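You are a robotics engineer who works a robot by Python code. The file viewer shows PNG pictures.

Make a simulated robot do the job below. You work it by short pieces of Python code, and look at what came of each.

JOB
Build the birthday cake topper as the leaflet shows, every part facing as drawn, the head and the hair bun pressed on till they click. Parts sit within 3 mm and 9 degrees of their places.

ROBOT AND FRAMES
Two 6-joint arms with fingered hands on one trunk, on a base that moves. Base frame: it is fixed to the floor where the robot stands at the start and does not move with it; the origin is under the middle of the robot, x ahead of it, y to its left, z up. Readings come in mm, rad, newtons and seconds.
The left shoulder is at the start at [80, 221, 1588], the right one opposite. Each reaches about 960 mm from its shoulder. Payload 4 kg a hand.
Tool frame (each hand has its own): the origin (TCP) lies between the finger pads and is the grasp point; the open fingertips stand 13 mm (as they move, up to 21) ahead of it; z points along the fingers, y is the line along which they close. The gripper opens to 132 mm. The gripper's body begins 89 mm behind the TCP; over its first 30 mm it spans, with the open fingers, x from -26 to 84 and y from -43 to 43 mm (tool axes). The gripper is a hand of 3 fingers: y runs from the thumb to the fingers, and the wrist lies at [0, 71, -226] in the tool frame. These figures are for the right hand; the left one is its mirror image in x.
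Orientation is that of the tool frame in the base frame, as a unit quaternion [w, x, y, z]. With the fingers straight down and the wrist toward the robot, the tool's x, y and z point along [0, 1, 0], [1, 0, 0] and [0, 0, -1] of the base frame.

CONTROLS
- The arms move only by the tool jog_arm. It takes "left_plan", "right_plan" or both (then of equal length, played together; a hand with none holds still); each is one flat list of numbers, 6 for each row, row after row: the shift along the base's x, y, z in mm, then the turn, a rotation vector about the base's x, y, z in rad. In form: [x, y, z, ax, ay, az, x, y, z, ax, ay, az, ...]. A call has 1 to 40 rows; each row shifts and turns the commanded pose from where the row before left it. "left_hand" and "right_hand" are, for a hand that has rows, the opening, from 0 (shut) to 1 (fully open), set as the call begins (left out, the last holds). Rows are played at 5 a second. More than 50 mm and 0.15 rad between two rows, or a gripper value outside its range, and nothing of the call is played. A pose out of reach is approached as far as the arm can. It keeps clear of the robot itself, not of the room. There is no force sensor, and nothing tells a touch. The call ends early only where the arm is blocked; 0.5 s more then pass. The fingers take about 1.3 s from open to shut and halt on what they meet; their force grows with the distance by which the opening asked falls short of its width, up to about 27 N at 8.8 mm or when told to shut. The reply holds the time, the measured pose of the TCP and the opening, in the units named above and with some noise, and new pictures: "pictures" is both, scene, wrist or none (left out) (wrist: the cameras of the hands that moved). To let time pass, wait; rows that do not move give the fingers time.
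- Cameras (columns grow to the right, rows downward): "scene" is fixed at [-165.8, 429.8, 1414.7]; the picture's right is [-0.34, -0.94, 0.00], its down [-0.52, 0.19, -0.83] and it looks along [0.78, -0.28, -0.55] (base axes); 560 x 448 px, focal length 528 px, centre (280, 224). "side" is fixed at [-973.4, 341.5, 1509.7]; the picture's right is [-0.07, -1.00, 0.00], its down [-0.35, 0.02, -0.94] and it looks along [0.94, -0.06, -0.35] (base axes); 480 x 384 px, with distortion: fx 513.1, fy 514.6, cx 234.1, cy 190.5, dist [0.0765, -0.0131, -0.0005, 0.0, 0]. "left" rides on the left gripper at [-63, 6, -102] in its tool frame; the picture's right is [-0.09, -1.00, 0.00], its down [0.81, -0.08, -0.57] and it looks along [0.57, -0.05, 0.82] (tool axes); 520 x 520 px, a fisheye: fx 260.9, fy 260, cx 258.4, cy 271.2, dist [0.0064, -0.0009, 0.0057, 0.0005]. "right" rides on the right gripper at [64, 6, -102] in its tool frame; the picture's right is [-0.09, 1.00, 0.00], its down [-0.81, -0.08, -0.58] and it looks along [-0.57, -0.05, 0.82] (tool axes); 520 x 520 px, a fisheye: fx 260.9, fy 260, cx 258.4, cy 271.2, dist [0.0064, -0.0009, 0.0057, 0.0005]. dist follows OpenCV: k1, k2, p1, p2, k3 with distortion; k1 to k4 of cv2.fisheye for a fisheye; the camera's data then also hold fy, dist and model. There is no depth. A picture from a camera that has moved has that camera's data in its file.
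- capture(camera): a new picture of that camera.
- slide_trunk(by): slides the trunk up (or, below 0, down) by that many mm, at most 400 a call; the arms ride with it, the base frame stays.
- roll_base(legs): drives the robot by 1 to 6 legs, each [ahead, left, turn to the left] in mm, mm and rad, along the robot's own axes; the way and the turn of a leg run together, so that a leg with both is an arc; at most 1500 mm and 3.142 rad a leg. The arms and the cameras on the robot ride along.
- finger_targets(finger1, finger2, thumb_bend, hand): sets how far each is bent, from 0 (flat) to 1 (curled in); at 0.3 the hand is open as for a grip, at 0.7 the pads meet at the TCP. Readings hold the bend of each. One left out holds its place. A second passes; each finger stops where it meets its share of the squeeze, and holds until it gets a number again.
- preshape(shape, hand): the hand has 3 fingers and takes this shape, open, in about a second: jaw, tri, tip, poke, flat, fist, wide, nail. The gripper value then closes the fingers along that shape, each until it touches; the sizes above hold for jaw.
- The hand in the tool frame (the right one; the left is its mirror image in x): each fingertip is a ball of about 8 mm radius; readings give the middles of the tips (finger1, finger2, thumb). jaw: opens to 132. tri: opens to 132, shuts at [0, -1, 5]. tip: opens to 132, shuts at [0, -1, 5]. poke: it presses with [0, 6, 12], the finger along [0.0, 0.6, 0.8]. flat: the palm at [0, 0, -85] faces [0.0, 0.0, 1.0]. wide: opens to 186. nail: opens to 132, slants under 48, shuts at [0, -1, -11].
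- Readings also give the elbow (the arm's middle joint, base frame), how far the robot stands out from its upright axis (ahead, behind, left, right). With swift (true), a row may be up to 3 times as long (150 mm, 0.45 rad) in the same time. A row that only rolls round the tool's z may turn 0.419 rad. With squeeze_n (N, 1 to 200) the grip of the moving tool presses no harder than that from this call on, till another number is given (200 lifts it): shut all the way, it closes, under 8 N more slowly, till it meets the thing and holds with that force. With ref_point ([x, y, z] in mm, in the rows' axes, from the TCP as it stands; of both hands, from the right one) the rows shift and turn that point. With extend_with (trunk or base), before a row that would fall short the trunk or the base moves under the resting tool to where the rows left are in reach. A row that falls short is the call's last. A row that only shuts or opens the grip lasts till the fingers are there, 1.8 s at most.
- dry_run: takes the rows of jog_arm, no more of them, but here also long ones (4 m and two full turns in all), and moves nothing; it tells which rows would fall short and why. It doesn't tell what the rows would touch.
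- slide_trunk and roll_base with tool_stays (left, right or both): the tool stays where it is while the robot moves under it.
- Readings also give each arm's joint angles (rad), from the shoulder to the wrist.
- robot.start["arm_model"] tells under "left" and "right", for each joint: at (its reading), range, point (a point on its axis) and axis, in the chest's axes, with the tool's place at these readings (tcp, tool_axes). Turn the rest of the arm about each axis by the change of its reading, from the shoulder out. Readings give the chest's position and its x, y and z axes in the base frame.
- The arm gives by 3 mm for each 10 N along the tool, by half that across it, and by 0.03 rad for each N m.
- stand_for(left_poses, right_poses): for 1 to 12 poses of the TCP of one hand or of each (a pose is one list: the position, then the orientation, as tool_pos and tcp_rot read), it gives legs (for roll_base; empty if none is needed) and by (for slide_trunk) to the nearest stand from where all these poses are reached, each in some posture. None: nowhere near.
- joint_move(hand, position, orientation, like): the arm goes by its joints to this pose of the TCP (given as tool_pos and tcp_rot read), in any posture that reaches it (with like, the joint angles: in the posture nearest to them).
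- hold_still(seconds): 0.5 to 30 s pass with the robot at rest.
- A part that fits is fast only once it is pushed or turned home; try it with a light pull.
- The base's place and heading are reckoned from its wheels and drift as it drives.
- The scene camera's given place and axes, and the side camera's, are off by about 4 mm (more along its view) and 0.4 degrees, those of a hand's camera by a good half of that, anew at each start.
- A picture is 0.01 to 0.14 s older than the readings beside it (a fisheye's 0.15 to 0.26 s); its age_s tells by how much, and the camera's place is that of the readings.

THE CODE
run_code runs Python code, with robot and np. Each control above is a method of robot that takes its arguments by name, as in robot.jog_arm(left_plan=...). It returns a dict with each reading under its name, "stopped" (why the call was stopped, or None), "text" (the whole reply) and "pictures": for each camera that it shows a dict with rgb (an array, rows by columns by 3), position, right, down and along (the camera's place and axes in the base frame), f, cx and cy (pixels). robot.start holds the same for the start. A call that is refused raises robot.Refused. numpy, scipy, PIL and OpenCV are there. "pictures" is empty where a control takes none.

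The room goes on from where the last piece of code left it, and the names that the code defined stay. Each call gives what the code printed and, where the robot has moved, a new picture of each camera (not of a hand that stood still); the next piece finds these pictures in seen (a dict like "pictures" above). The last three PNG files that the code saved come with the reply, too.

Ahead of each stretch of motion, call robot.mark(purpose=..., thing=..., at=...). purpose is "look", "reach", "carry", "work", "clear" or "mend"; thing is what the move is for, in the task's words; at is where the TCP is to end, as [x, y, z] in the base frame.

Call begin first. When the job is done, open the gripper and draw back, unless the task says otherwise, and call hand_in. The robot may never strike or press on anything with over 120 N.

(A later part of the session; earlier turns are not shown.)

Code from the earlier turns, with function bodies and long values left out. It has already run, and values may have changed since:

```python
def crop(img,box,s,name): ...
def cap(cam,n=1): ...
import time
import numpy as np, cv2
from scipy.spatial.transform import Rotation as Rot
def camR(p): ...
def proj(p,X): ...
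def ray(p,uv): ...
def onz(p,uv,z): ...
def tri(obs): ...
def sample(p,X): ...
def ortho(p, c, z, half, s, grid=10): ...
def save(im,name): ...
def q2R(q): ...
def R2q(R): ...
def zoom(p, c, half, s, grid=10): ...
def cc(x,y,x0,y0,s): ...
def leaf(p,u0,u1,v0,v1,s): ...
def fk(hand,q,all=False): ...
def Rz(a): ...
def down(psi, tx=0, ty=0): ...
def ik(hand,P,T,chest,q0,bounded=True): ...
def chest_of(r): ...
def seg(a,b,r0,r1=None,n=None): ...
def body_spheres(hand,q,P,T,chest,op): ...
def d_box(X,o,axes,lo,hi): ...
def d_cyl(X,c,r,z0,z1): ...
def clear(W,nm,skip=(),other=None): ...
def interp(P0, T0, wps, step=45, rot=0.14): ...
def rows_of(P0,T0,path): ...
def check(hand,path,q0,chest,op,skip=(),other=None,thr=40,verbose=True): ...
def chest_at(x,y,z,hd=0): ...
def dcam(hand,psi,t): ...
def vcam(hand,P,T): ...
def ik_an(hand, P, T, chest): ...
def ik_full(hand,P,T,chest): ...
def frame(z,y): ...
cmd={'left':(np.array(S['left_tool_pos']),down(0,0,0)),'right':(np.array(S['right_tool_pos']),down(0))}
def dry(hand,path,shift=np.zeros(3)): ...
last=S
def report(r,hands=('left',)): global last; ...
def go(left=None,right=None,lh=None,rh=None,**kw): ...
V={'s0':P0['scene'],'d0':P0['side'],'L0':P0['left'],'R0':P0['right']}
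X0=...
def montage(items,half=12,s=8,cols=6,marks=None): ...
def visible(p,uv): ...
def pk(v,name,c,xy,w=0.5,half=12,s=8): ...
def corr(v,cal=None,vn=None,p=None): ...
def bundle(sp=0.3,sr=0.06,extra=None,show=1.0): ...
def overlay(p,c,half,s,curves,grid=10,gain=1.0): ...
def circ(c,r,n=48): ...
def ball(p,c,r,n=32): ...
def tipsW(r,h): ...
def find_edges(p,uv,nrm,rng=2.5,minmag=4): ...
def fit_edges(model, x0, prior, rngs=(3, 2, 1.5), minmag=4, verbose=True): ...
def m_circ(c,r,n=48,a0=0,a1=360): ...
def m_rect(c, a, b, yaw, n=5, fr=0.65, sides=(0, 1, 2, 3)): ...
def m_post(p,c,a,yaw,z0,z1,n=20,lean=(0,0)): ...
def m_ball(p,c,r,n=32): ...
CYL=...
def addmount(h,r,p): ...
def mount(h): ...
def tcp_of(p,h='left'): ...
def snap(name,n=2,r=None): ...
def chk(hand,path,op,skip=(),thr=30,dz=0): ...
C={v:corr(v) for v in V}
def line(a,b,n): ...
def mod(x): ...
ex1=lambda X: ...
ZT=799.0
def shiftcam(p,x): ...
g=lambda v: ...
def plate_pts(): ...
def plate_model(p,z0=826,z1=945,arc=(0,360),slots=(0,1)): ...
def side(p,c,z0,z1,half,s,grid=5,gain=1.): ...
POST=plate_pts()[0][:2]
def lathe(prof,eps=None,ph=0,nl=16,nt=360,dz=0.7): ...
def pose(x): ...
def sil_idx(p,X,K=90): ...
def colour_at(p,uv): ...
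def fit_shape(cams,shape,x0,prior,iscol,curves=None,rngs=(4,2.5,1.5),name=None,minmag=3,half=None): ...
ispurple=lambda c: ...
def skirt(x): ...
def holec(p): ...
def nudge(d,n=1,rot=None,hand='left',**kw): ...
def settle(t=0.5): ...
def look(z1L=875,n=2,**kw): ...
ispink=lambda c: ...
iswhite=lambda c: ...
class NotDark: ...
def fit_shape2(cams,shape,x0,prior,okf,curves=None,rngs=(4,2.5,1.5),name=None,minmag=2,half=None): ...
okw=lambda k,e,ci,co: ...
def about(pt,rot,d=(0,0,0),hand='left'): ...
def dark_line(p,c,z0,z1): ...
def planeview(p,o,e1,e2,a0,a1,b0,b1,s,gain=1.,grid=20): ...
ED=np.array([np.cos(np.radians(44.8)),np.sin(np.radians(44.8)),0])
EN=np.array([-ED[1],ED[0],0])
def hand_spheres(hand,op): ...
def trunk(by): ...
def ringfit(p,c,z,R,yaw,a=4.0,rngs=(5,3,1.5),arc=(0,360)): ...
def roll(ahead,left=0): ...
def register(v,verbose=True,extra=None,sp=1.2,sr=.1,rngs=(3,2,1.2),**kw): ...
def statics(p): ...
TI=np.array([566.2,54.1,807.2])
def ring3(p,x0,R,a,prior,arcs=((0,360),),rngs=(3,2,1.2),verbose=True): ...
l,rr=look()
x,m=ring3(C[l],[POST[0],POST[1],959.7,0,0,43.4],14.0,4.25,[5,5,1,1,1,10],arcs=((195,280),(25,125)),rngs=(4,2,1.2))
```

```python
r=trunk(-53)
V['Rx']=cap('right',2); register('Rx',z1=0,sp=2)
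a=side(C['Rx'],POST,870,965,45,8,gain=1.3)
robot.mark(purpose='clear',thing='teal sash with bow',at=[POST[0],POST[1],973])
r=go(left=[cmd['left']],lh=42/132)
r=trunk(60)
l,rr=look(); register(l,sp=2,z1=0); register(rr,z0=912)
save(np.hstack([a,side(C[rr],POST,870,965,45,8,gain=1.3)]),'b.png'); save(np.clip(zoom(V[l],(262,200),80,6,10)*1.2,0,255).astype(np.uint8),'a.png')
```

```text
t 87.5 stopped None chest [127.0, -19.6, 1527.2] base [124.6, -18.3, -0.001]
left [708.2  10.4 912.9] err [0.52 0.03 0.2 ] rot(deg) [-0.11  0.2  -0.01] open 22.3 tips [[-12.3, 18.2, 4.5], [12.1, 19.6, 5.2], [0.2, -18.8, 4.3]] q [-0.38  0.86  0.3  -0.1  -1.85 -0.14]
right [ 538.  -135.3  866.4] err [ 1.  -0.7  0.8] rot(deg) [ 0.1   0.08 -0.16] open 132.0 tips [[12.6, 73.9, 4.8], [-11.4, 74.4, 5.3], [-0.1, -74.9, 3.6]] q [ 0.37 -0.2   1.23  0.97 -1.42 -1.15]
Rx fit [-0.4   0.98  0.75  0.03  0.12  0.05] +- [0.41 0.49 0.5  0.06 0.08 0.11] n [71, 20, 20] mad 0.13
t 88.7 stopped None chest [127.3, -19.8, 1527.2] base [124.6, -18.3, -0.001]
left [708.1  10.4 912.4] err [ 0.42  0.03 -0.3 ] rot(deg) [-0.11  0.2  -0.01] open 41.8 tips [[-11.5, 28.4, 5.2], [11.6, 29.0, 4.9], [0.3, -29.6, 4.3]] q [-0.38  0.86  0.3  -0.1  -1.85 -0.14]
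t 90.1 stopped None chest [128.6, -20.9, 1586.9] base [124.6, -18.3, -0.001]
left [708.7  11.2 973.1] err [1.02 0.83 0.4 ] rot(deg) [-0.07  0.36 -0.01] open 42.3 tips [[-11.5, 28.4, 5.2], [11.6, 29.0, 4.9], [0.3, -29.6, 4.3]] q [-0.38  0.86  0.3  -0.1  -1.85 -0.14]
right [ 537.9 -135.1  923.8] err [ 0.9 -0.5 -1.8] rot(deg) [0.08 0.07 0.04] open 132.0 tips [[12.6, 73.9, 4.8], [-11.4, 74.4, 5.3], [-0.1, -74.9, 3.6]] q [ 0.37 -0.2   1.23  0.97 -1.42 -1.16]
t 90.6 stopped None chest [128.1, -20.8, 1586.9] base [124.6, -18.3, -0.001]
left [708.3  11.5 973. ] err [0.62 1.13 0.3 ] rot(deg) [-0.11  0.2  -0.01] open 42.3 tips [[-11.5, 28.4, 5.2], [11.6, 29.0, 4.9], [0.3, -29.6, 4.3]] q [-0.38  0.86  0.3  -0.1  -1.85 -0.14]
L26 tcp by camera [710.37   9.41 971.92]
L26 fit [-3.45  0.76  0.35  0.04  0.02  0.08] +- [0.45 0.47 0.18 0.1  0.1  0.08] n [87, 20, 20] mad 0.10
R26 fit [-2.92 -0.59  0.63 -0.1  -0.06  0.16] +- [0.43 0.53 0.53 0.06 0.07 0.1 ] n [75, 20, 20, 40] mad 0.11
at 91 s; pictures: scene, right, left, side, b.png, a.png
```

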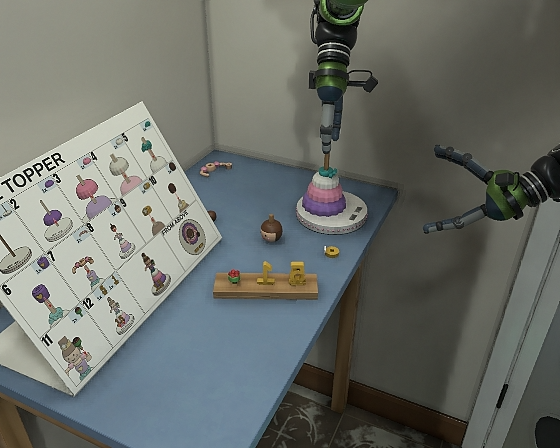

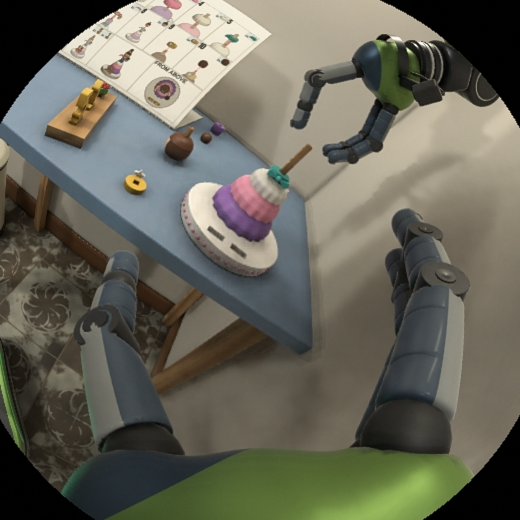

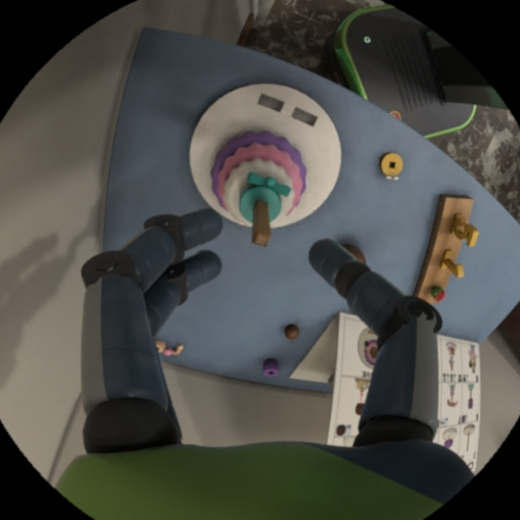

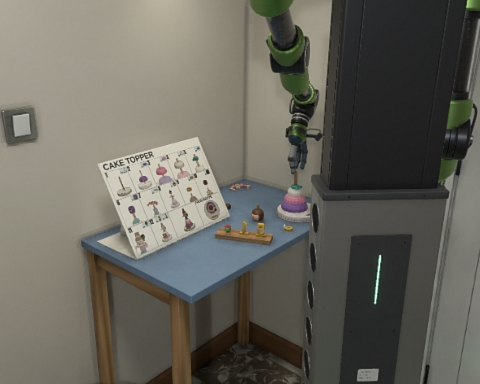

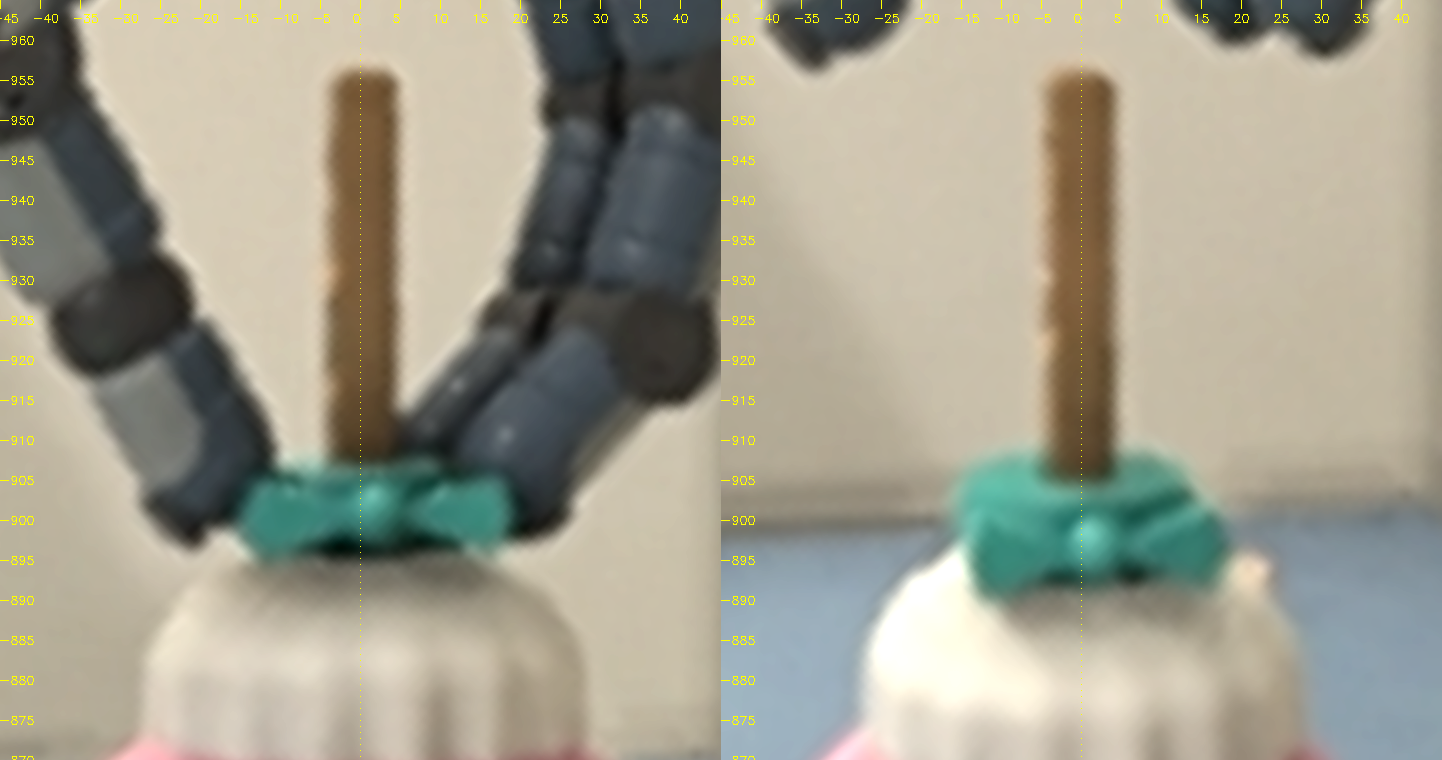

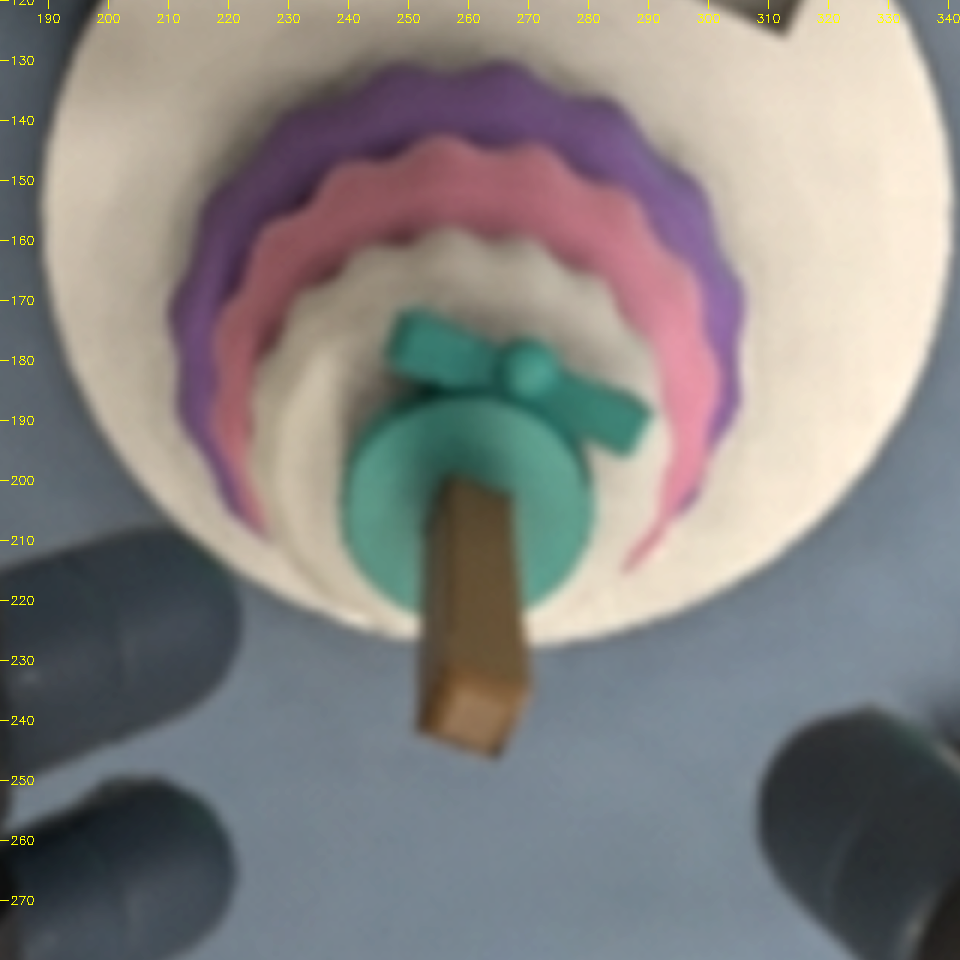

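```python
CYL.pop('sash',None); CYL['sashP']=(tuple(POST),20,895,906)
BO=np.array([827.0,317.3])
def mod(x): return [(C[v],*m_rect([x[0],x[1],x[2]],4.2,4.2,x[3],4,.55)) for v in ('L2',)]+[(C[v],*m_circ(x[:3],x[4],30)) for v in ('L2','L23','L26')]+[(corr('L0'),*m_circ(x[:3],x[4],30))]
xb=fit_edges(mod,[827,317.3,823.3,97,13],[2,2,2,20,2],rngs=(2,2,1.5))
save(np.hstack([ortho(C['L2'],BO,823,28,9),ortho(corr('L0'),BO,815,28,9),side(C['R2'],BO,785,841,28,9)]),'a.png')
Tb=down(-30); DXB=65.; DZ=212.
Hb=np.r_[BO,846.]-EN*25
ch=chest_of(last); chm=lambda dx,dz:(ch[0]+[3.5+dx,0,-3+dz],ch[1])
Hpre=Hb+[-DXB,0,DZ]
c0=cmd['left'][0]
wp=[(c0+[14,28,6],Tb),((752,130,1008),Tb),((774,220,1040),Tb),(Hpre,Tb)]
path=interp(*cmd['left'],wp,step=49); chk('left',path,42,thr=60)
q=ik('left',Hpre,Tb,chm(0,0),np.array(last['left_joint angles']))[0]
for dx,dz in ((30,0),(65,0),(65,-50),(65,-100),(65,-150),(65,-212)):
    check('left',[(Hpre+[dx,0,dz],Tb)],q,chm(dx,dz),42,thr=50)
check('left',interp(Hb,Tb,[(np.r_[BO,842],Tb),(np.r_[BO,822],Tb)]),q,chm(65,-212),42,skip=('bodice',),thr=50)
for dz in (-100,-150,-212,-290): check('right',[(cmd['right'][0]+[65,0,dz],cmd['right'][1])],np.array(last['right_joint angles']),chm(65,dz),132,thr=70)
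```

```text
fit [826.8  316.92 823.82  98.14  13.04] +- [0.17 0.22 0.28 3.27 0.06] n [16, 30, 26, 27, 28] mad 0.17
left rows 9 ikerr 5.0 q_end [ 0.11  0.84  0.6  -0.43 -2.01 -0.7 ] margin [1.54 1.32 0.38 2.43 0.   2.3 ] maxstep 0.11
    ['leaflet 24 tip@8', 'post 26 tip@0', 'wallB 57 j6@8']
   dry: left hand would fall short: row 6 (row 6: joint 5 at its end (1 is at the shoulder); short by 22.0 mm and 0.0 rad; another posture of the arm reaches the last pose; with extend_with the robot looks for a place from which the rows are in reach)
left rows 1 ikerr 10.7 q_end [ 0.11  1.11  0.03 -0.39 -1.75 -0.58] margin [1.76 1.05 0.   2.47 0.25 2.43] maxstep 0.00
    ['leaflet 19 tip@0', 'wallB 25 j6@0']
left rows 1 ikerr 10.7 q_end [ 0.11  1.11  0.03 -0.39 -1.75 -0.58] margin [1.76 1.05 0.   2.47 0.25 2.43] maxstep 0.00
    ['wallB 0 j6@0', 'leaflet 29 tip@0']
left rows 1 ikerr 10.7 q_end [ 0.11  1.11  0.03 -0.39 -1.75 -0.58] margin [1.76 1.05 0.   2.47 0.25 2.43] maxstep 0.00
    ['wallB 0 j6@0', 'leaflet 14 finger@0']
left rows 1 ikerr 10.7 q_end [ 0.11  1.11  0.03 -0.39 -1.75 -0.58] margin [1.76 1.05 0.   2.47 0.25 2.43] maxstep 0.00
    ['wallB 0 j6@0', 'leaflet 23 finger@0']
left rows 1 ikerr 10.7 q_end [ 0.11  1.11  0.03 -0.39 -1.75 -0.58] margin [1.76 1.05 0.   2.47 0.25 2.43] maxstep 0.00
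    ['wallB 0 j6@0', 'leaflet 33 body@0']
left rows 1 ikerr 10.7 q_end [ 0.11  1.11  0.03 -0.39 -1.75 -0.58] margin [1.76 1.05 0.   2.47 0.25 2.43] maxstep 0.00
    ['wallB 0 j6@0', 'bodice 8 tip@0', 'table 34 tip@0', 'leaflet 46 body@0']
left rows 2 ikerr 20.3 q_end [ 0.14  1.07  0.03 -0.41 -1.71 -0.59] margin [1.73 1.06 0.   2.45 0.26 2.4 ] maxstep 0.04
    ['wallB -8 j6@0', 'table 10 tip@1', 'leaflet 30 body@0']
right rows 1 ikerr 0.0 q_end [ 0.37 -0.21  1.25  0.97 -1.43 -1.15] margin [1.5  0.95 1.21 1.89 0.58 1.86] maxstep 0.02
    ['wallR 50 wrist@0', 'table 52 tip@0']
right rows 1 ikerr 0.0 q_end [ 0.37 -0.21  1.25  0.97 -1.43 -1.15] margin [1.5  0.95 1.21 1.89 0.58 1.86] maxstep 0.02
    ['table 40 tip@0', 'wallR 50 wrist@0']
right rows 1 ikerr 0.0 q_end [ 0.37 -0.21  1.25  0.97 -1.43 -1.15] margin [1.5  0.95 1.21 1.89 0.58 1.86] maxstep 0.02
    ['table 34 tip@0', 'wallR 50 wrist@0']
right rows 1 ikerr 0.0 q_end [ 0.37 -0.21  1.25  0.97 -1.43 -1.15] margin [1.5  0.95 1.21 1.89 0.58 1.86] maxstep 0.02
    ['table 34 tip@0', 'wallR 50 wrist@0']
at 91 s; pictures: scene, side, a.png
```

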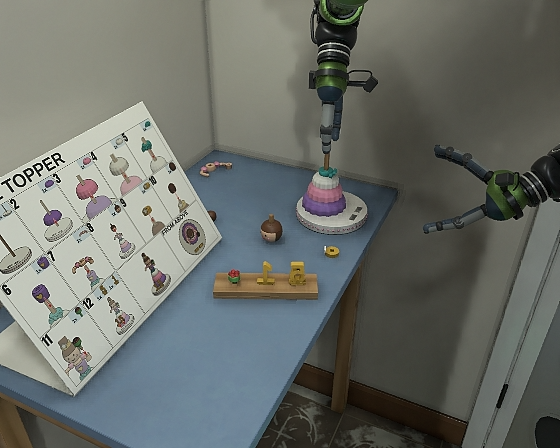

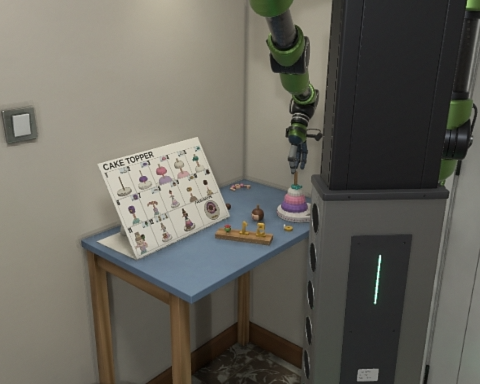

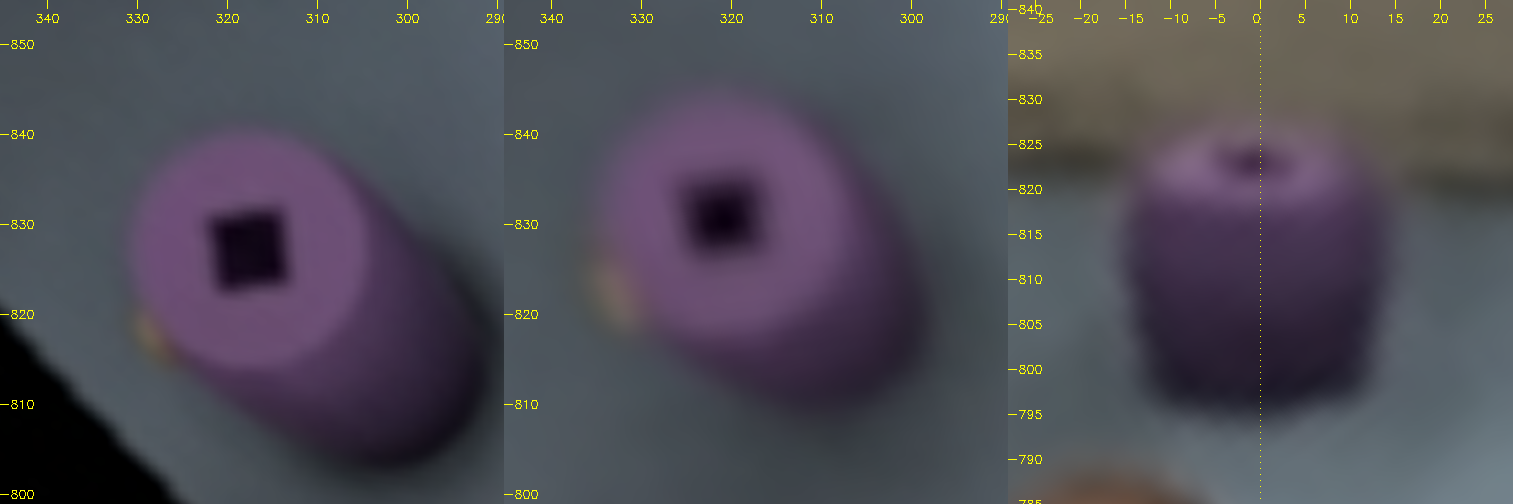

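```python
def quick_body(hand,P,T,chest,op,j):
    s,nm=HS.setdefault((hand,op),hand_spheres(hand,op)); W=np.c_[s[:,:3]@T.T+P,s[:,3]]
    sh=chest[0]+chest[1]@[74.,220.8*(1 if hand=='left' else -1),0.5]; w=P+T@[0,71,-226.]
    el=sh+377*(chest[1]@[np.sin(j['J2'])*np.cos(j['J1']),np.sin(j['J2'])*np.sin(j['J1']),-np.cos(j['J2'])])
    ax=np.cross(w-el,T@[0,-.643,.766]); ax/=np.linalg.norm(ax)+1e-9
    ex=np.array(seg(el,w,62,44,8)+seg(w-38*ax,w+38*ax,32,n=2)); return np.vstack([W,ex]),list(nm)+['fore']*8+['j6']*2
HS={}
def bez(A,B,ctrl,n):
    # smooth path from pose A to pose B; ctrl: bulge of place (3) and of turn (3), twice; turn = total yaw (deg) to use
    (P0_,T0_),(P1_,T1_),yaw=A,B,ctrl[12]
    rest=Rot.from_matrix(Rz(-yaw)@T1_@T0_.T).as_rotvec(); out=[]
    for t in np.arange(1,n+1)/n:
        b1,b2=6.75*t*(1-t)**2,6.75*t*t*(1-t)
        T=Rot.from_rotvec(np.radians(b1*ctrl[3:6]+b2*ctrl[9:12])).as_matrix()@Rz(yaw*t)@Rot.from_rotvec(rest*t).as_matrix()@T0_
        out.append((P0_+(P1_-P0_)*t+b1*ctrl[:3]+b2*ctrl[6:9],T))
    return out
def plan(A,B,yaw,chest,op,hand='left',skip=(),want=25,held=None,J6=1.9,J2=-0.35,tmax=25,seed=0):
    oh='right' if hand=='left' else 'left'
    so,_=hand_spheres(oh,last[oh+'_opening']); other=np.c_[so[:,:3]@cmd[oh][1].T+cmd[oh][0],so[:,3]][::4]
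    def clr(P,T,j):
        W,nm=quick_body(hand,P,T,chest,op,j)
        if held is not None: W=np.vstack([W,np.c_[held[:,:3]@T.T+P,held[:,3]]]); nm=nm+['held']*len(held)
        return min(v[0] for v in clear(W,nm,skip,other).values())
    ends=[]
    for P,T in (A,B):
        j,D=ik_an(hand,P,T,chest); ends.append((clr(P,T,j),j['J6'],D))
    def cost(c):
        path=bez(A,B,np.r_[c,yaw],12); k=0; Pp,Tp_=A
        for i,(P,T) in enumerate(path):
            k+=np.linalg.norm(P-Pp)+3*np.degrees(Rot.from_matrix(T@Tp_.T).magnitude()); Pp,Tp_=P,T
            if i==11: break
            j,D=ik_an(hand,P,T,chest)
            if j is None: k+=3000+30*(D-700); continue
            t=(i+1)/12; w=min(want,ends[0][0]+want*t*6,ends[1][0]+want*(1-t)*6)
            k+=20*max(0,D-max(704,ends[0][2],ends[1][2]))+3000*max(0,j['J6']-max(J6,ends[0][1],ends[1][1]))+3000*max(0,J2-j['J2'])+3000*max(0,.3-j['J6'])+25*max(0,w-clr(P,T,j))
        return k
    rg=np.random.default_rng(seed); c=np.zeros(12); best=cost(c); sg=1.; t0=time.time(); sc_=np.array([25,25,25,5,5,8]*2,float)
    while time.time()-t0<tmax and sg>0.04:
        d=c+sg*sc_*rg.normal(size=12)*(rg.random(12)<.5); k=cost(d)
        if k<best: c,best,sg=d,k,min(1.5,sg*1.3)
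        else: sg*=0.975
    for n in range(4,41):
        path=bez(A,B,np.r_[c,yaw],n); rw=np.array(rows_of(*A,path)).reshape(-1,6)
        if np.linalg.norm(rw[:,:3],axis=1).max()<45 and np.linalg.norm(rw[:,3:],axis=1).max()<0.145: break
    print('plan cost %.0f'%best,'ctrl',c.round(),'rows',n,'ends',np.round(ends,2).tolist()); return path
Tb=dcam('left',-35,15); Gb=np.r_[BO,ZT+15.5]-4.7*Tb[:,2]
for DZ in (170,190):
    Hb=Gb+[0,0,30]-EN*22; Hpre=Hb+[-DXB,0,DZ]; print('DZ',DZ)
    q=ik('left',Hpre,Tb,chm(0,0),np.array([.1,.8,0,.6,-.4,-1.8,-.7]))[0]
    for dx,dz in ((0,0),(30,0),(65,0),(65,-50),(65,-100),(65,-DZ)):
        check('left',[(Hpre+[dx,0,dz],Tb)],q,chm(dx,dz),42,thr=50)
    check('left',interp(Hb,Tb,[(Gb+[0,0,26],Tb),(Gb,Tb)]),q,chm(65,-DZ),42,skip=('bodice',),thr=50)
```

```text
DZ 170
left rows 1 ikerr 0.0 q_end [ 0.03  0.65  0.81 -0.61 -1.9  -0.61] margin [1.84 1.51 0.78 2.26 0.11 2.39] maxstep 0.00
    ['leaflet 2 tip@0']
left rows 1 ikerr 0.0 q_end [ 0.03  0.65  0.81 -0.61 -1.9  -0.61] margin [1.84 1.51 0.78 2.26 0.11 2.39] maxstep 0.00
    ['leaflet 4 tip@0']
left rows 1 ikerr 0.0 q_end [ 0.03  0.65  0.81 -0.61 -1.9  -0.61] margin [1.84 1.51 0.78 2.26 0.11 2.39] maxstep 0.00
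    ['leaflet 13 finger@0']
left rows 1 ikerr 0.0 q_end [ 0.03  0.65  0.81 -0.61 -1.9  -0.61] margin [1.84 1.51 0.78 2.26 0.11 2.39] maxstep 0.00
    ['leaflet 15 finger@0']
left rows 1 ikerr 0.0 q_end [ 0.03  0.65  0.81 -0.61 -1.9  -0.61] margin [1.84 1.51 0.78 2.26 0.11 2.39] maxstep 0.00
    ['leaflet 31 finger@0']
left rows 1 ikerr 0.0 q_end [ 0.03  0.65  0.81 -0.61 -1.9  -0.61] margin [1.84 1.51 0.78 2.26 0.11 2.39] maxstep 0.00
    ['bodice 11 tip@0', 'table 34 tip@0', 'leaflet 36 body@0']
left rows 2 ikerr 0.0 q_end [ 0.05  0.62  0.79 -0.61 -1.83 -0.59] margin [1.81 1.55 0.75 2.24 0.1  2.35] maxstep 0.12
    ['table 4 tip@1', 'leaflet 16 body@0']
DZ 190
left rows 1 ikerr 0.0 q_end [ 0.03  0.64  0.9  -0.62 -1.96 -0.65] margin [1.84 1.53 0.87 2.24 0.05 2.35] maxstep 0.00
    ['leaflet 12 tip@0']
left rows 1 ikerr 0.0 q_end [ 0.03  0.64  0.9  -0.62 -1.96 -0.65] margin [1.84 1.53 0.87 2.24 0.05 2.35] maxstep 0.00
    ['leaflet 10 tip@0']
left rows 1 ikerr 0.0 q_end [ 0.03  0.64  0.9  -0.62 -1.96 -0.65] margin [1.84 1.53 0.87 2.24 0.05 2.35] maxstep 0.00
    ['leaflet 17 finger@0']
left rows 1 ikerr 0.0 q_end [ 0.03  0.64  0.9  -0.62 -1.96 -0.65] margin [1.84 1.53 0.87 2.24 0.05 2.35] maxstep 0.00
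    ['leaflet 13 finger@0']
left rows 1 ikerr 0.0 q_end [ 0.03  0.64  0.9  -0.62 -1.96 -0.65] margin [1.84 1.53 0.87 2.24 0.05 2.35] maxstep 0.00
    ['leaflet 24 finger@0']
left rows 1 ikerr 0.0 q_end [ 0.03  0.64  0.9  -0.62 -1.96 -0.65] margin [1.84 1.53 0.87 2.24 0.05 2.35] maxstep 0.00
    ['bodice 11 tip@0', 'table 34 tip@0', 'leaflet 36 body@0']
left rows 2 ikerr 0.0 q_end [ 0.05  0.6   0.88 -0.62 -1.89 -0.64] margin [1.81 1.57 0.85 2.22 0.04 2.31] maxstep 0.10
    ['table 4 tip@1', 'leaflet 16 body@0']
at 91 s; pictures: none, as the robot has not moved
```

```python
DZ=175.; Hb=Gb+[0,0,30]-EN*48-ED*8; Hpre=Hb+[-DXB,0,DZ]
q=ik('left',Hpre,Tb,chm(0,0),np.array([.1,.8,0,.6,-.4,-1.8,-.7]))[0]
for dx,dz in ((0,0),(30,0),(65,0),(65,-50),(65,-100),(65,-DZ)):
    check('left',[(Hpre+[dx,0,dz],Tb)],q,chm(dx,dz),42,thr=50)
check('left',interp(Hb,Tb,[(Gb+[0,0,28],Tb),(Gb,Tb)]),q,chm(65,-DZ),42,skip=('bodice',),thr=50)
path=plan(cmd['left'],(Hpre,Tb),-4.6,chm(0,0),42,J6=1.9,tmax=15); chk('left',path,42,thr=50)
```

```text
left rows 1 ikerr 0.0 q_end [-0.01  0.71  0.73 -0.58 -1.9  -0.56] margin [1.85 1.46 0.69 2.28 0.11 2.44] maxstep 0.00
    ['leaflet 24 tip@0']
left rows 1 ikerr 0.0 q_end [-0.01  0.71  0.73 -0.58 -1.9  -0.56] margin [1.85 1.46 0.69 2.28 0.11 2.44] maxstep 0.00
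    ['leaflet 31 finger@0']
left rows 1 ikerr 0.0 q_end [-0.01  0.71  0.73 -0.58 -1.9  -0.56] margin [1.85 1.46 0.69 2.28 0.11 2.44] maxstep 0.00
    ['leaflet 40 finger@0']
left rows 1 ikerr 0.0 q_end [-0.01  0.71  0.73 -0.58 -1.9  -0.56] margin [1.85 1.46 0.69 2.28 0.11 2.44] maxstep 0.00
    ['leaflet 39 finger@0']
left rows 1 ikerr 0.0 q_end [-0.01  0.71  0.73 -0.58 -1.9  -0.56] margin [1.85 1.46 0.69 2.28 0.11 2.44] maxstep 0.00
    ['leaflet 45 finger@0']
left rows 1 ikerr 0.0 q_end [-0.01  0.71  0.73 -0.58 -1.9  -0.56] margin [1.85 1.46 0.69 2.28 0.11 2.44] maxstep 0.00
    ['bodice 13 tip@0', 'table 34 tip@0']
left rows 3 ikerr 0.0 q_end [ 0.05  0.61  0.81 -0.61 -1.85 -0.61] margin [1.81 1.52 0.78 2.23 0.08 2.33] maxstep 0.13
    ['table 4 tip@2', 'leaflet 16 body@1']
plan cost 331 ctrl [17. 41.  4.  1. -0.  0.  0.  3.  4. -0. -0.  0.] rows 12 ends [[18.17, 1.79, 717.91], [24.22, 1.81, 697.04]]
left rows 12 ikerr 0.0 q_end [-0.01  0.71  0.73 -0.58 -1.9  -0.56] margin [1.55 1.4  0.47 2.28 0.02 2.44] maxstep 0.21
    ['leaflet 24 tip@11', 'post 30 tip@0']
   dry: every row is in reach
at 91 s; pictures: scene, side
```

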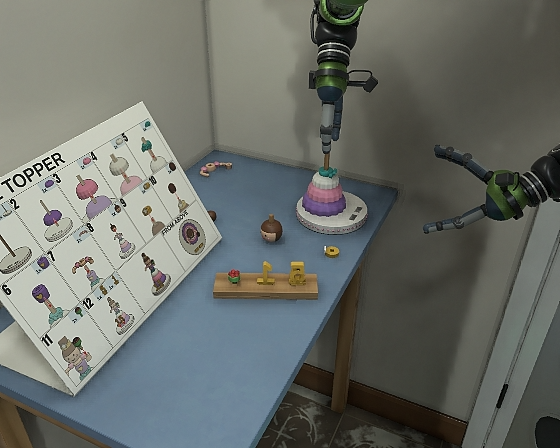

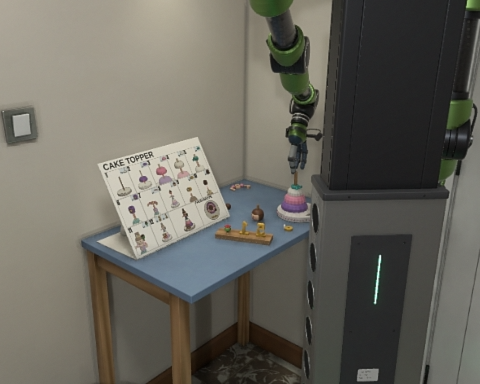

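```python
robot.mark(purpose='reach',thing='purple bodice with heart',at=Gb.tolist())
r=go(left=path,lh=46/132)
def roll(ahead,left=0):
    r=robot.roll_base(legs=[[ahead,left,0]])
    for h in cmd: cmd[h]=(cmd[h][0]+[ahead,left,0],cmd[h][1])
    report(r,('left','right'))
    if r['stopped']: print(r['text'])
    return r
r=roll(DXB)
l,rr=look(); register(rr,sp=4,sr=.15,rngs=(5,3,2,1.2),z0=912)
save(zoom(V[l],(260,220),200,2.6,20),'a.png')
```

```text
t 94.3 stopped None chest [127.4, -18.0, 1587.1] base [124.6, -18.3, -0.001]
left [ 789.4  277.4 1023.8] err [-0.05  0.79 -0.24] rot(deg) [-0.13  0.43  0.03] open 46.3 tips [[-12.9, 31.6, 4.8], [12.1, 30.9, 5.0], [-0.3, -32.1, 4.5]] q [-0.01  0.71  0.72 -0.58 -1.9  -0.55]
t 96.2 stopped None chest [188.4, -19.5, 1588.1] base [183.1, -19.1, -0.007]
left [ 850.8  276.5 1024.4] err [-3.65 -0.11  0.36] rot(deg) [0.03 0.12 0.01] open 45.6 tips [[-12.9, 31.6, 4.8], [12.1, 30.9, 5.0], [-0.3, -32.1, 4.5]] q [-0.01  0.71  0.73 -0.58 -1.9  -0.55]
right [ 599.  -135.2  925.6] err [-3.  -0.6  0. ] rot(deg) [ 0.02  0.   -0.04] open 132.0 tips [[12.6, 73.9, 4.8], [-11.4, 74.4, 5.3], [-0.1, -74.9, 3.6]] q [ 0.37 -0.2   1.23  0.97 -1.42 -1.15]
t 96.8 stopped None chest [192.3, -21.0, 1587.7] base [183.3, -19.1, -0.007]
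left [ 854.1  275.6 1022.7] err [-0.35 -1.01 -1.34] rot(deg) [0.13 0.42 0.1 ] open 45.6 tips [[-12.9, 31.6, 4.8], [12.1, 30.9, 5.0], [-0.3, -32.1, 4.5]] q [-0.01  0.71  0.72 -0.58 -1.9  -0.55]
L27 tcp by camera [ 854.83  273.67 1022.22]
R27 fit [-0.86  0.87  1.52 -0.07  0.03  0.24] +- [0.37 0.41 0.51 0.07 0.08 0.1 ] n [76, 20, 20, 40] mad 0.09
at 97 s; pictures: scene, right, left, side, a.png
```

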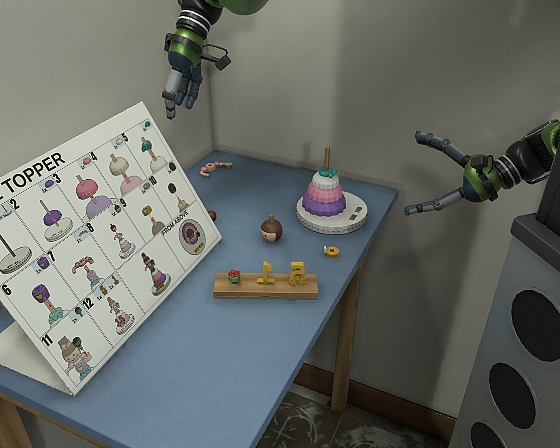

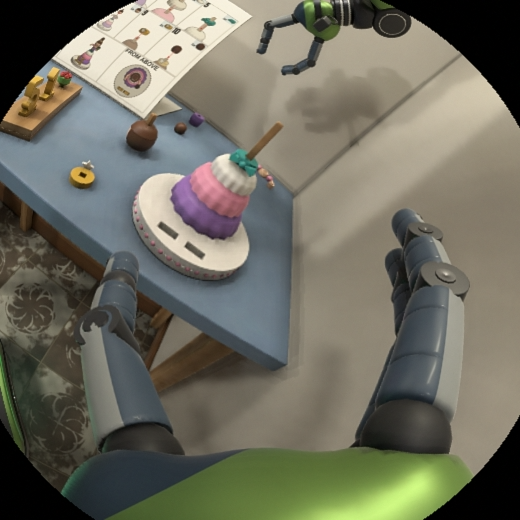

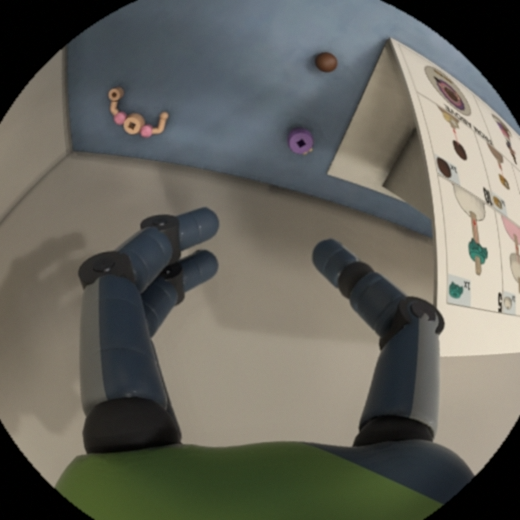

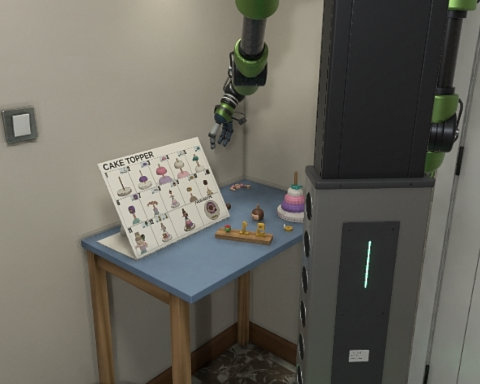

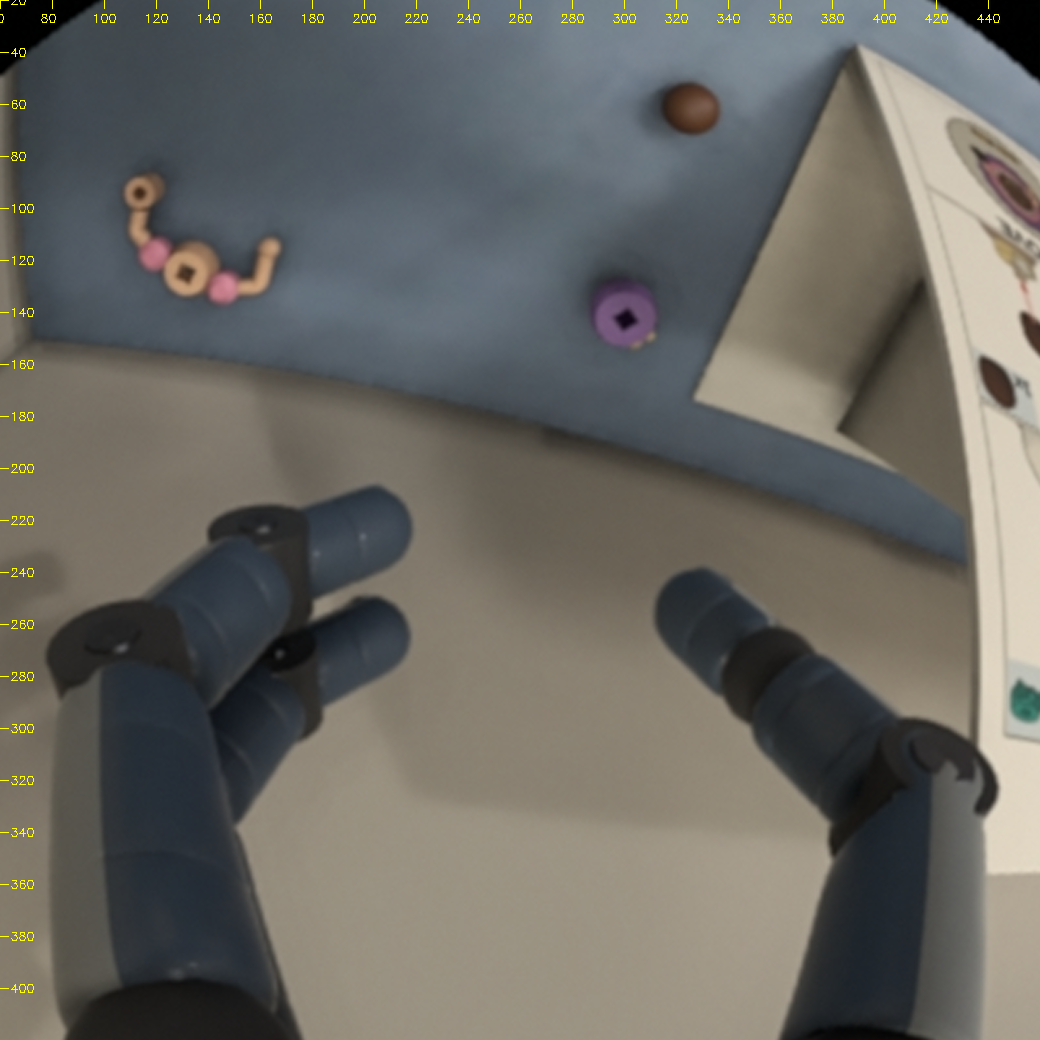

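```python
r=trunk(-DZ)
l,rr=look(); p=corr(l,vn={})
x=ringfit(p,BO+[1,0],823.3,13,98,4.2,rngs=(7,3,1.5)); P_,T_=tcp_of(V[l]); print('bodice - tcp',x[:2]-P_[:2],'tcp-cmd',P_-cmd['left'][0])
save(np.hstack([overlay(p,proj(p,np.r_[x[:2],815]),45,7,[circ([x[0],x[1],823.3],13),circ([x[0],x[1],799],12.5)],10,1.8),np.clip(ortho(corr('L27',vn={}),X0['arms']-[8,5,0],811,52.5,6)*1.5,0,255).astype(np.uint8)]),'a.png')
```

```text
t 99.3 stopped None chest [190.6, -20.3, 1411.7] base [183.2, -19.1, -0.007]
left [852.6 276.8 848.9] err [-1.85  0.19 -0.14] rot(deg) [0.13 0.42 0.1 ] open 45.6 tips [[-12.9, 31.6, 4.8], [12.1, 30.9, 5.0], [-0.3, -32.1, 4.5]] q [-0.01  0.71  0.72 -0.58 -1.9  -0.55]
right [ 600.5 -133.7  751.5] err [-1.5  0.9  0.9] rot(deg) [ 0.02  0.2  -0.03] open 132.0 tips [[12.6, 73.9, 4.8], [-11.4, 74.4, 5.3], [-0.1, -74.9, 3.6]] q [ 0.37 -0.2   1.24  0.97 -1.42 -1.15]
t 99.8 stopped None chest [190.5, -20.4, 1412.0] base [183.2, -19.1, -0.007]
left [852.7 276.6 848.4] err [-1.75 -0.01 -0.64] rot(deg) [0.13 0.42 0.1 ] open 45.6 tips [[-12.9, 31.6, 4.8], [12.1, 30.9, 5.0], [-0.3, -32.1, 4.5]] q [-0.01  0.71  0.72 -0.58 -1.89 -0.55]
L28 tcp by camera [853.13 275.34 848.39]
fit [827.84 316.56  14.25  16.77   8.71] +- [0.17 0.14 0.11 6.65 0.61] n [26, 2] mad 0.41
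bodice - tcp [-25.29  41.22] tcp-cmd [-1.32 -1.26 -0.65]
at 100 s; pictures: scene, right, left, side, a.png
```

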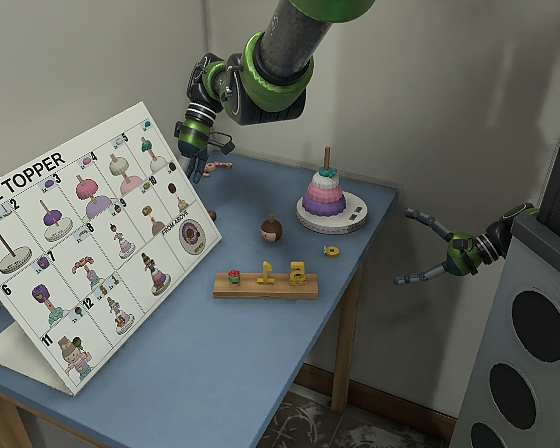

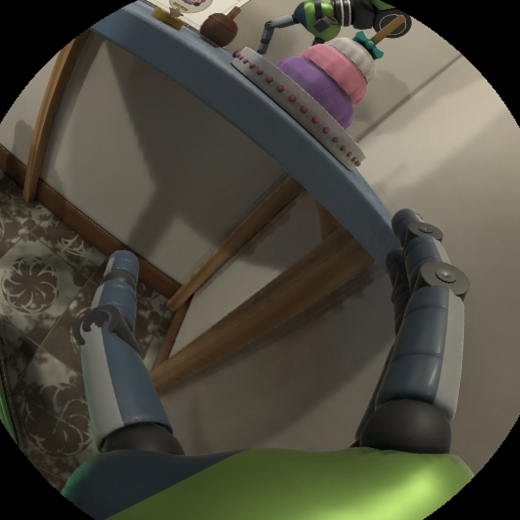

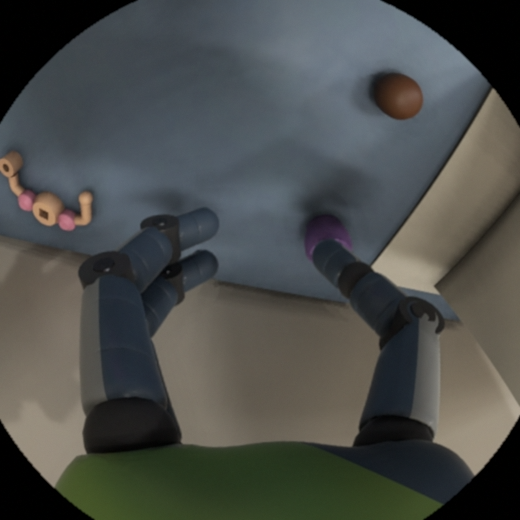

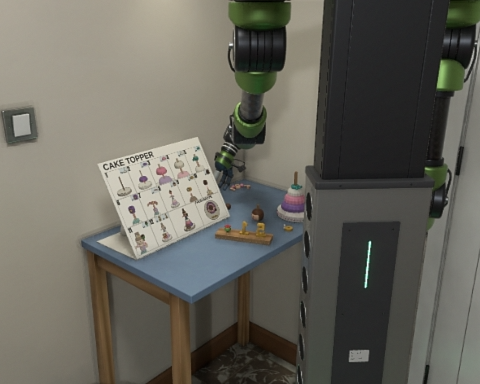

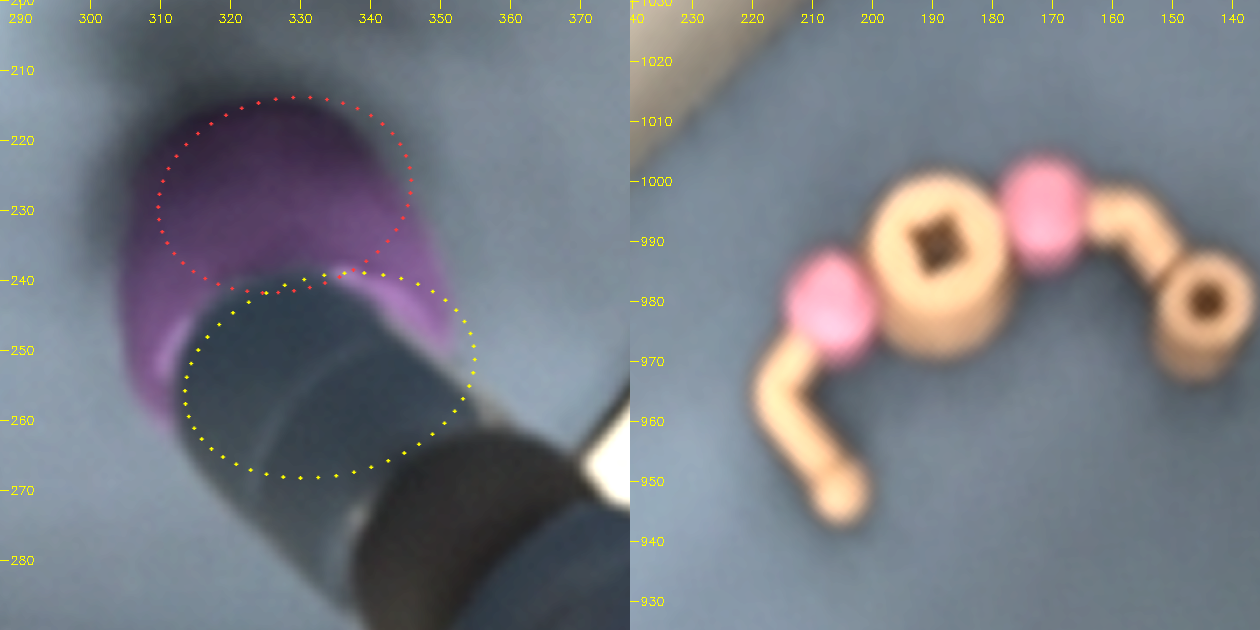

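```python
x27=ringfit(corr('L27',vn={}),BO+[3,-3],823.3,13,98,4.2,rngs=(4,2,1.5)); print(x27[:2]-tcp_of(V['L27'])[0][:2])
P,T=cmd['left']; G=P+[-25.1,39.6,-29.5]
path=interp(P,T,[(G+[3,-5,28],T,2),(G+[0,0,20],T,1),(G,T,2)]); chk('left',path,46,skip=('bodice',))
r=go(left=path)
l,rr=look(); p=corr(l,vn={})
x=ringfit(p,(830,315),823.3,13,98,4.2,rngs=(7,3,1.5)); P_,T_=tcp_of(V[l]); print('bodice - tcp',x[:2]-P_[:2],'in tool',T_.T@(np.r_[x[:2],814.5]-P_))
save(overlay(p,(262,250),70,6,[circ([x[0],x[1],823.3],13),circ([x[0],x[1],799],12.5)],10,1.8),'a.png')
```

```text
fit [830.94 312.92  13.02  97.73   3.89] +- [0.07 0.08 0.07 2.73 0.08] n [45, 20] mad 0.10
[-23.9   39.25]
left rows 5 ikerr 0.0 q_end [ 0.05  0.64  0.77 -0.61 -1.83 -0.6 ] margin [1.81 1.5  0.73 2.24 0.09 2.36] maxstep 0.09
    ['table 4 tip@4', 'leaflet 20 body@2']
   dry: every row is in reach
t 101.3 stopped None chest [190.2, -20.2, 1412.0] base [183.2, -19.1, -0.007]
left [827.1 317.3 819.3] err [-2.25  1.09 -0.24] rot(deg) [0.07 0.26 0.18] open 45.6 tips [[-12.9, 31.6, 4.8], [12.1, 30.9, 5.0], [-0.3, -32.1, 4.5]] q [ 0.05  0.63  0.78 -0.61 -1.84 -0.59]
t 101.8 stopped None chest [190.2, -20.2, 1412.0] base [183.2, -19.1, -0.007]
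left [826.9 317.3 819.1] err [-2.45  1.09 -0.44] rot(deg) [0.07 0.26 0.18] open 45.6 tips [[-12.9, 31.6, 4.8], [12.1, 30.9, 5.0], [-0.3, -32.1, 4.5]] q [ 0.05  0.63  0.78 -0.61 -1.84 -0.59]
L29 tcp by camera [827.88 315.25 819.22]
fit [830.45 314.93  13.03  96.45   4.19] +- [0.04 0.04 0.04 1.37 0.04] n [38, 20] mad 0.12
bodice - tcp [ 2.57 -0.32] in tool [-0.04  2.31  4.86]
at 102 s; pictures: scene, left, side, a.png
```

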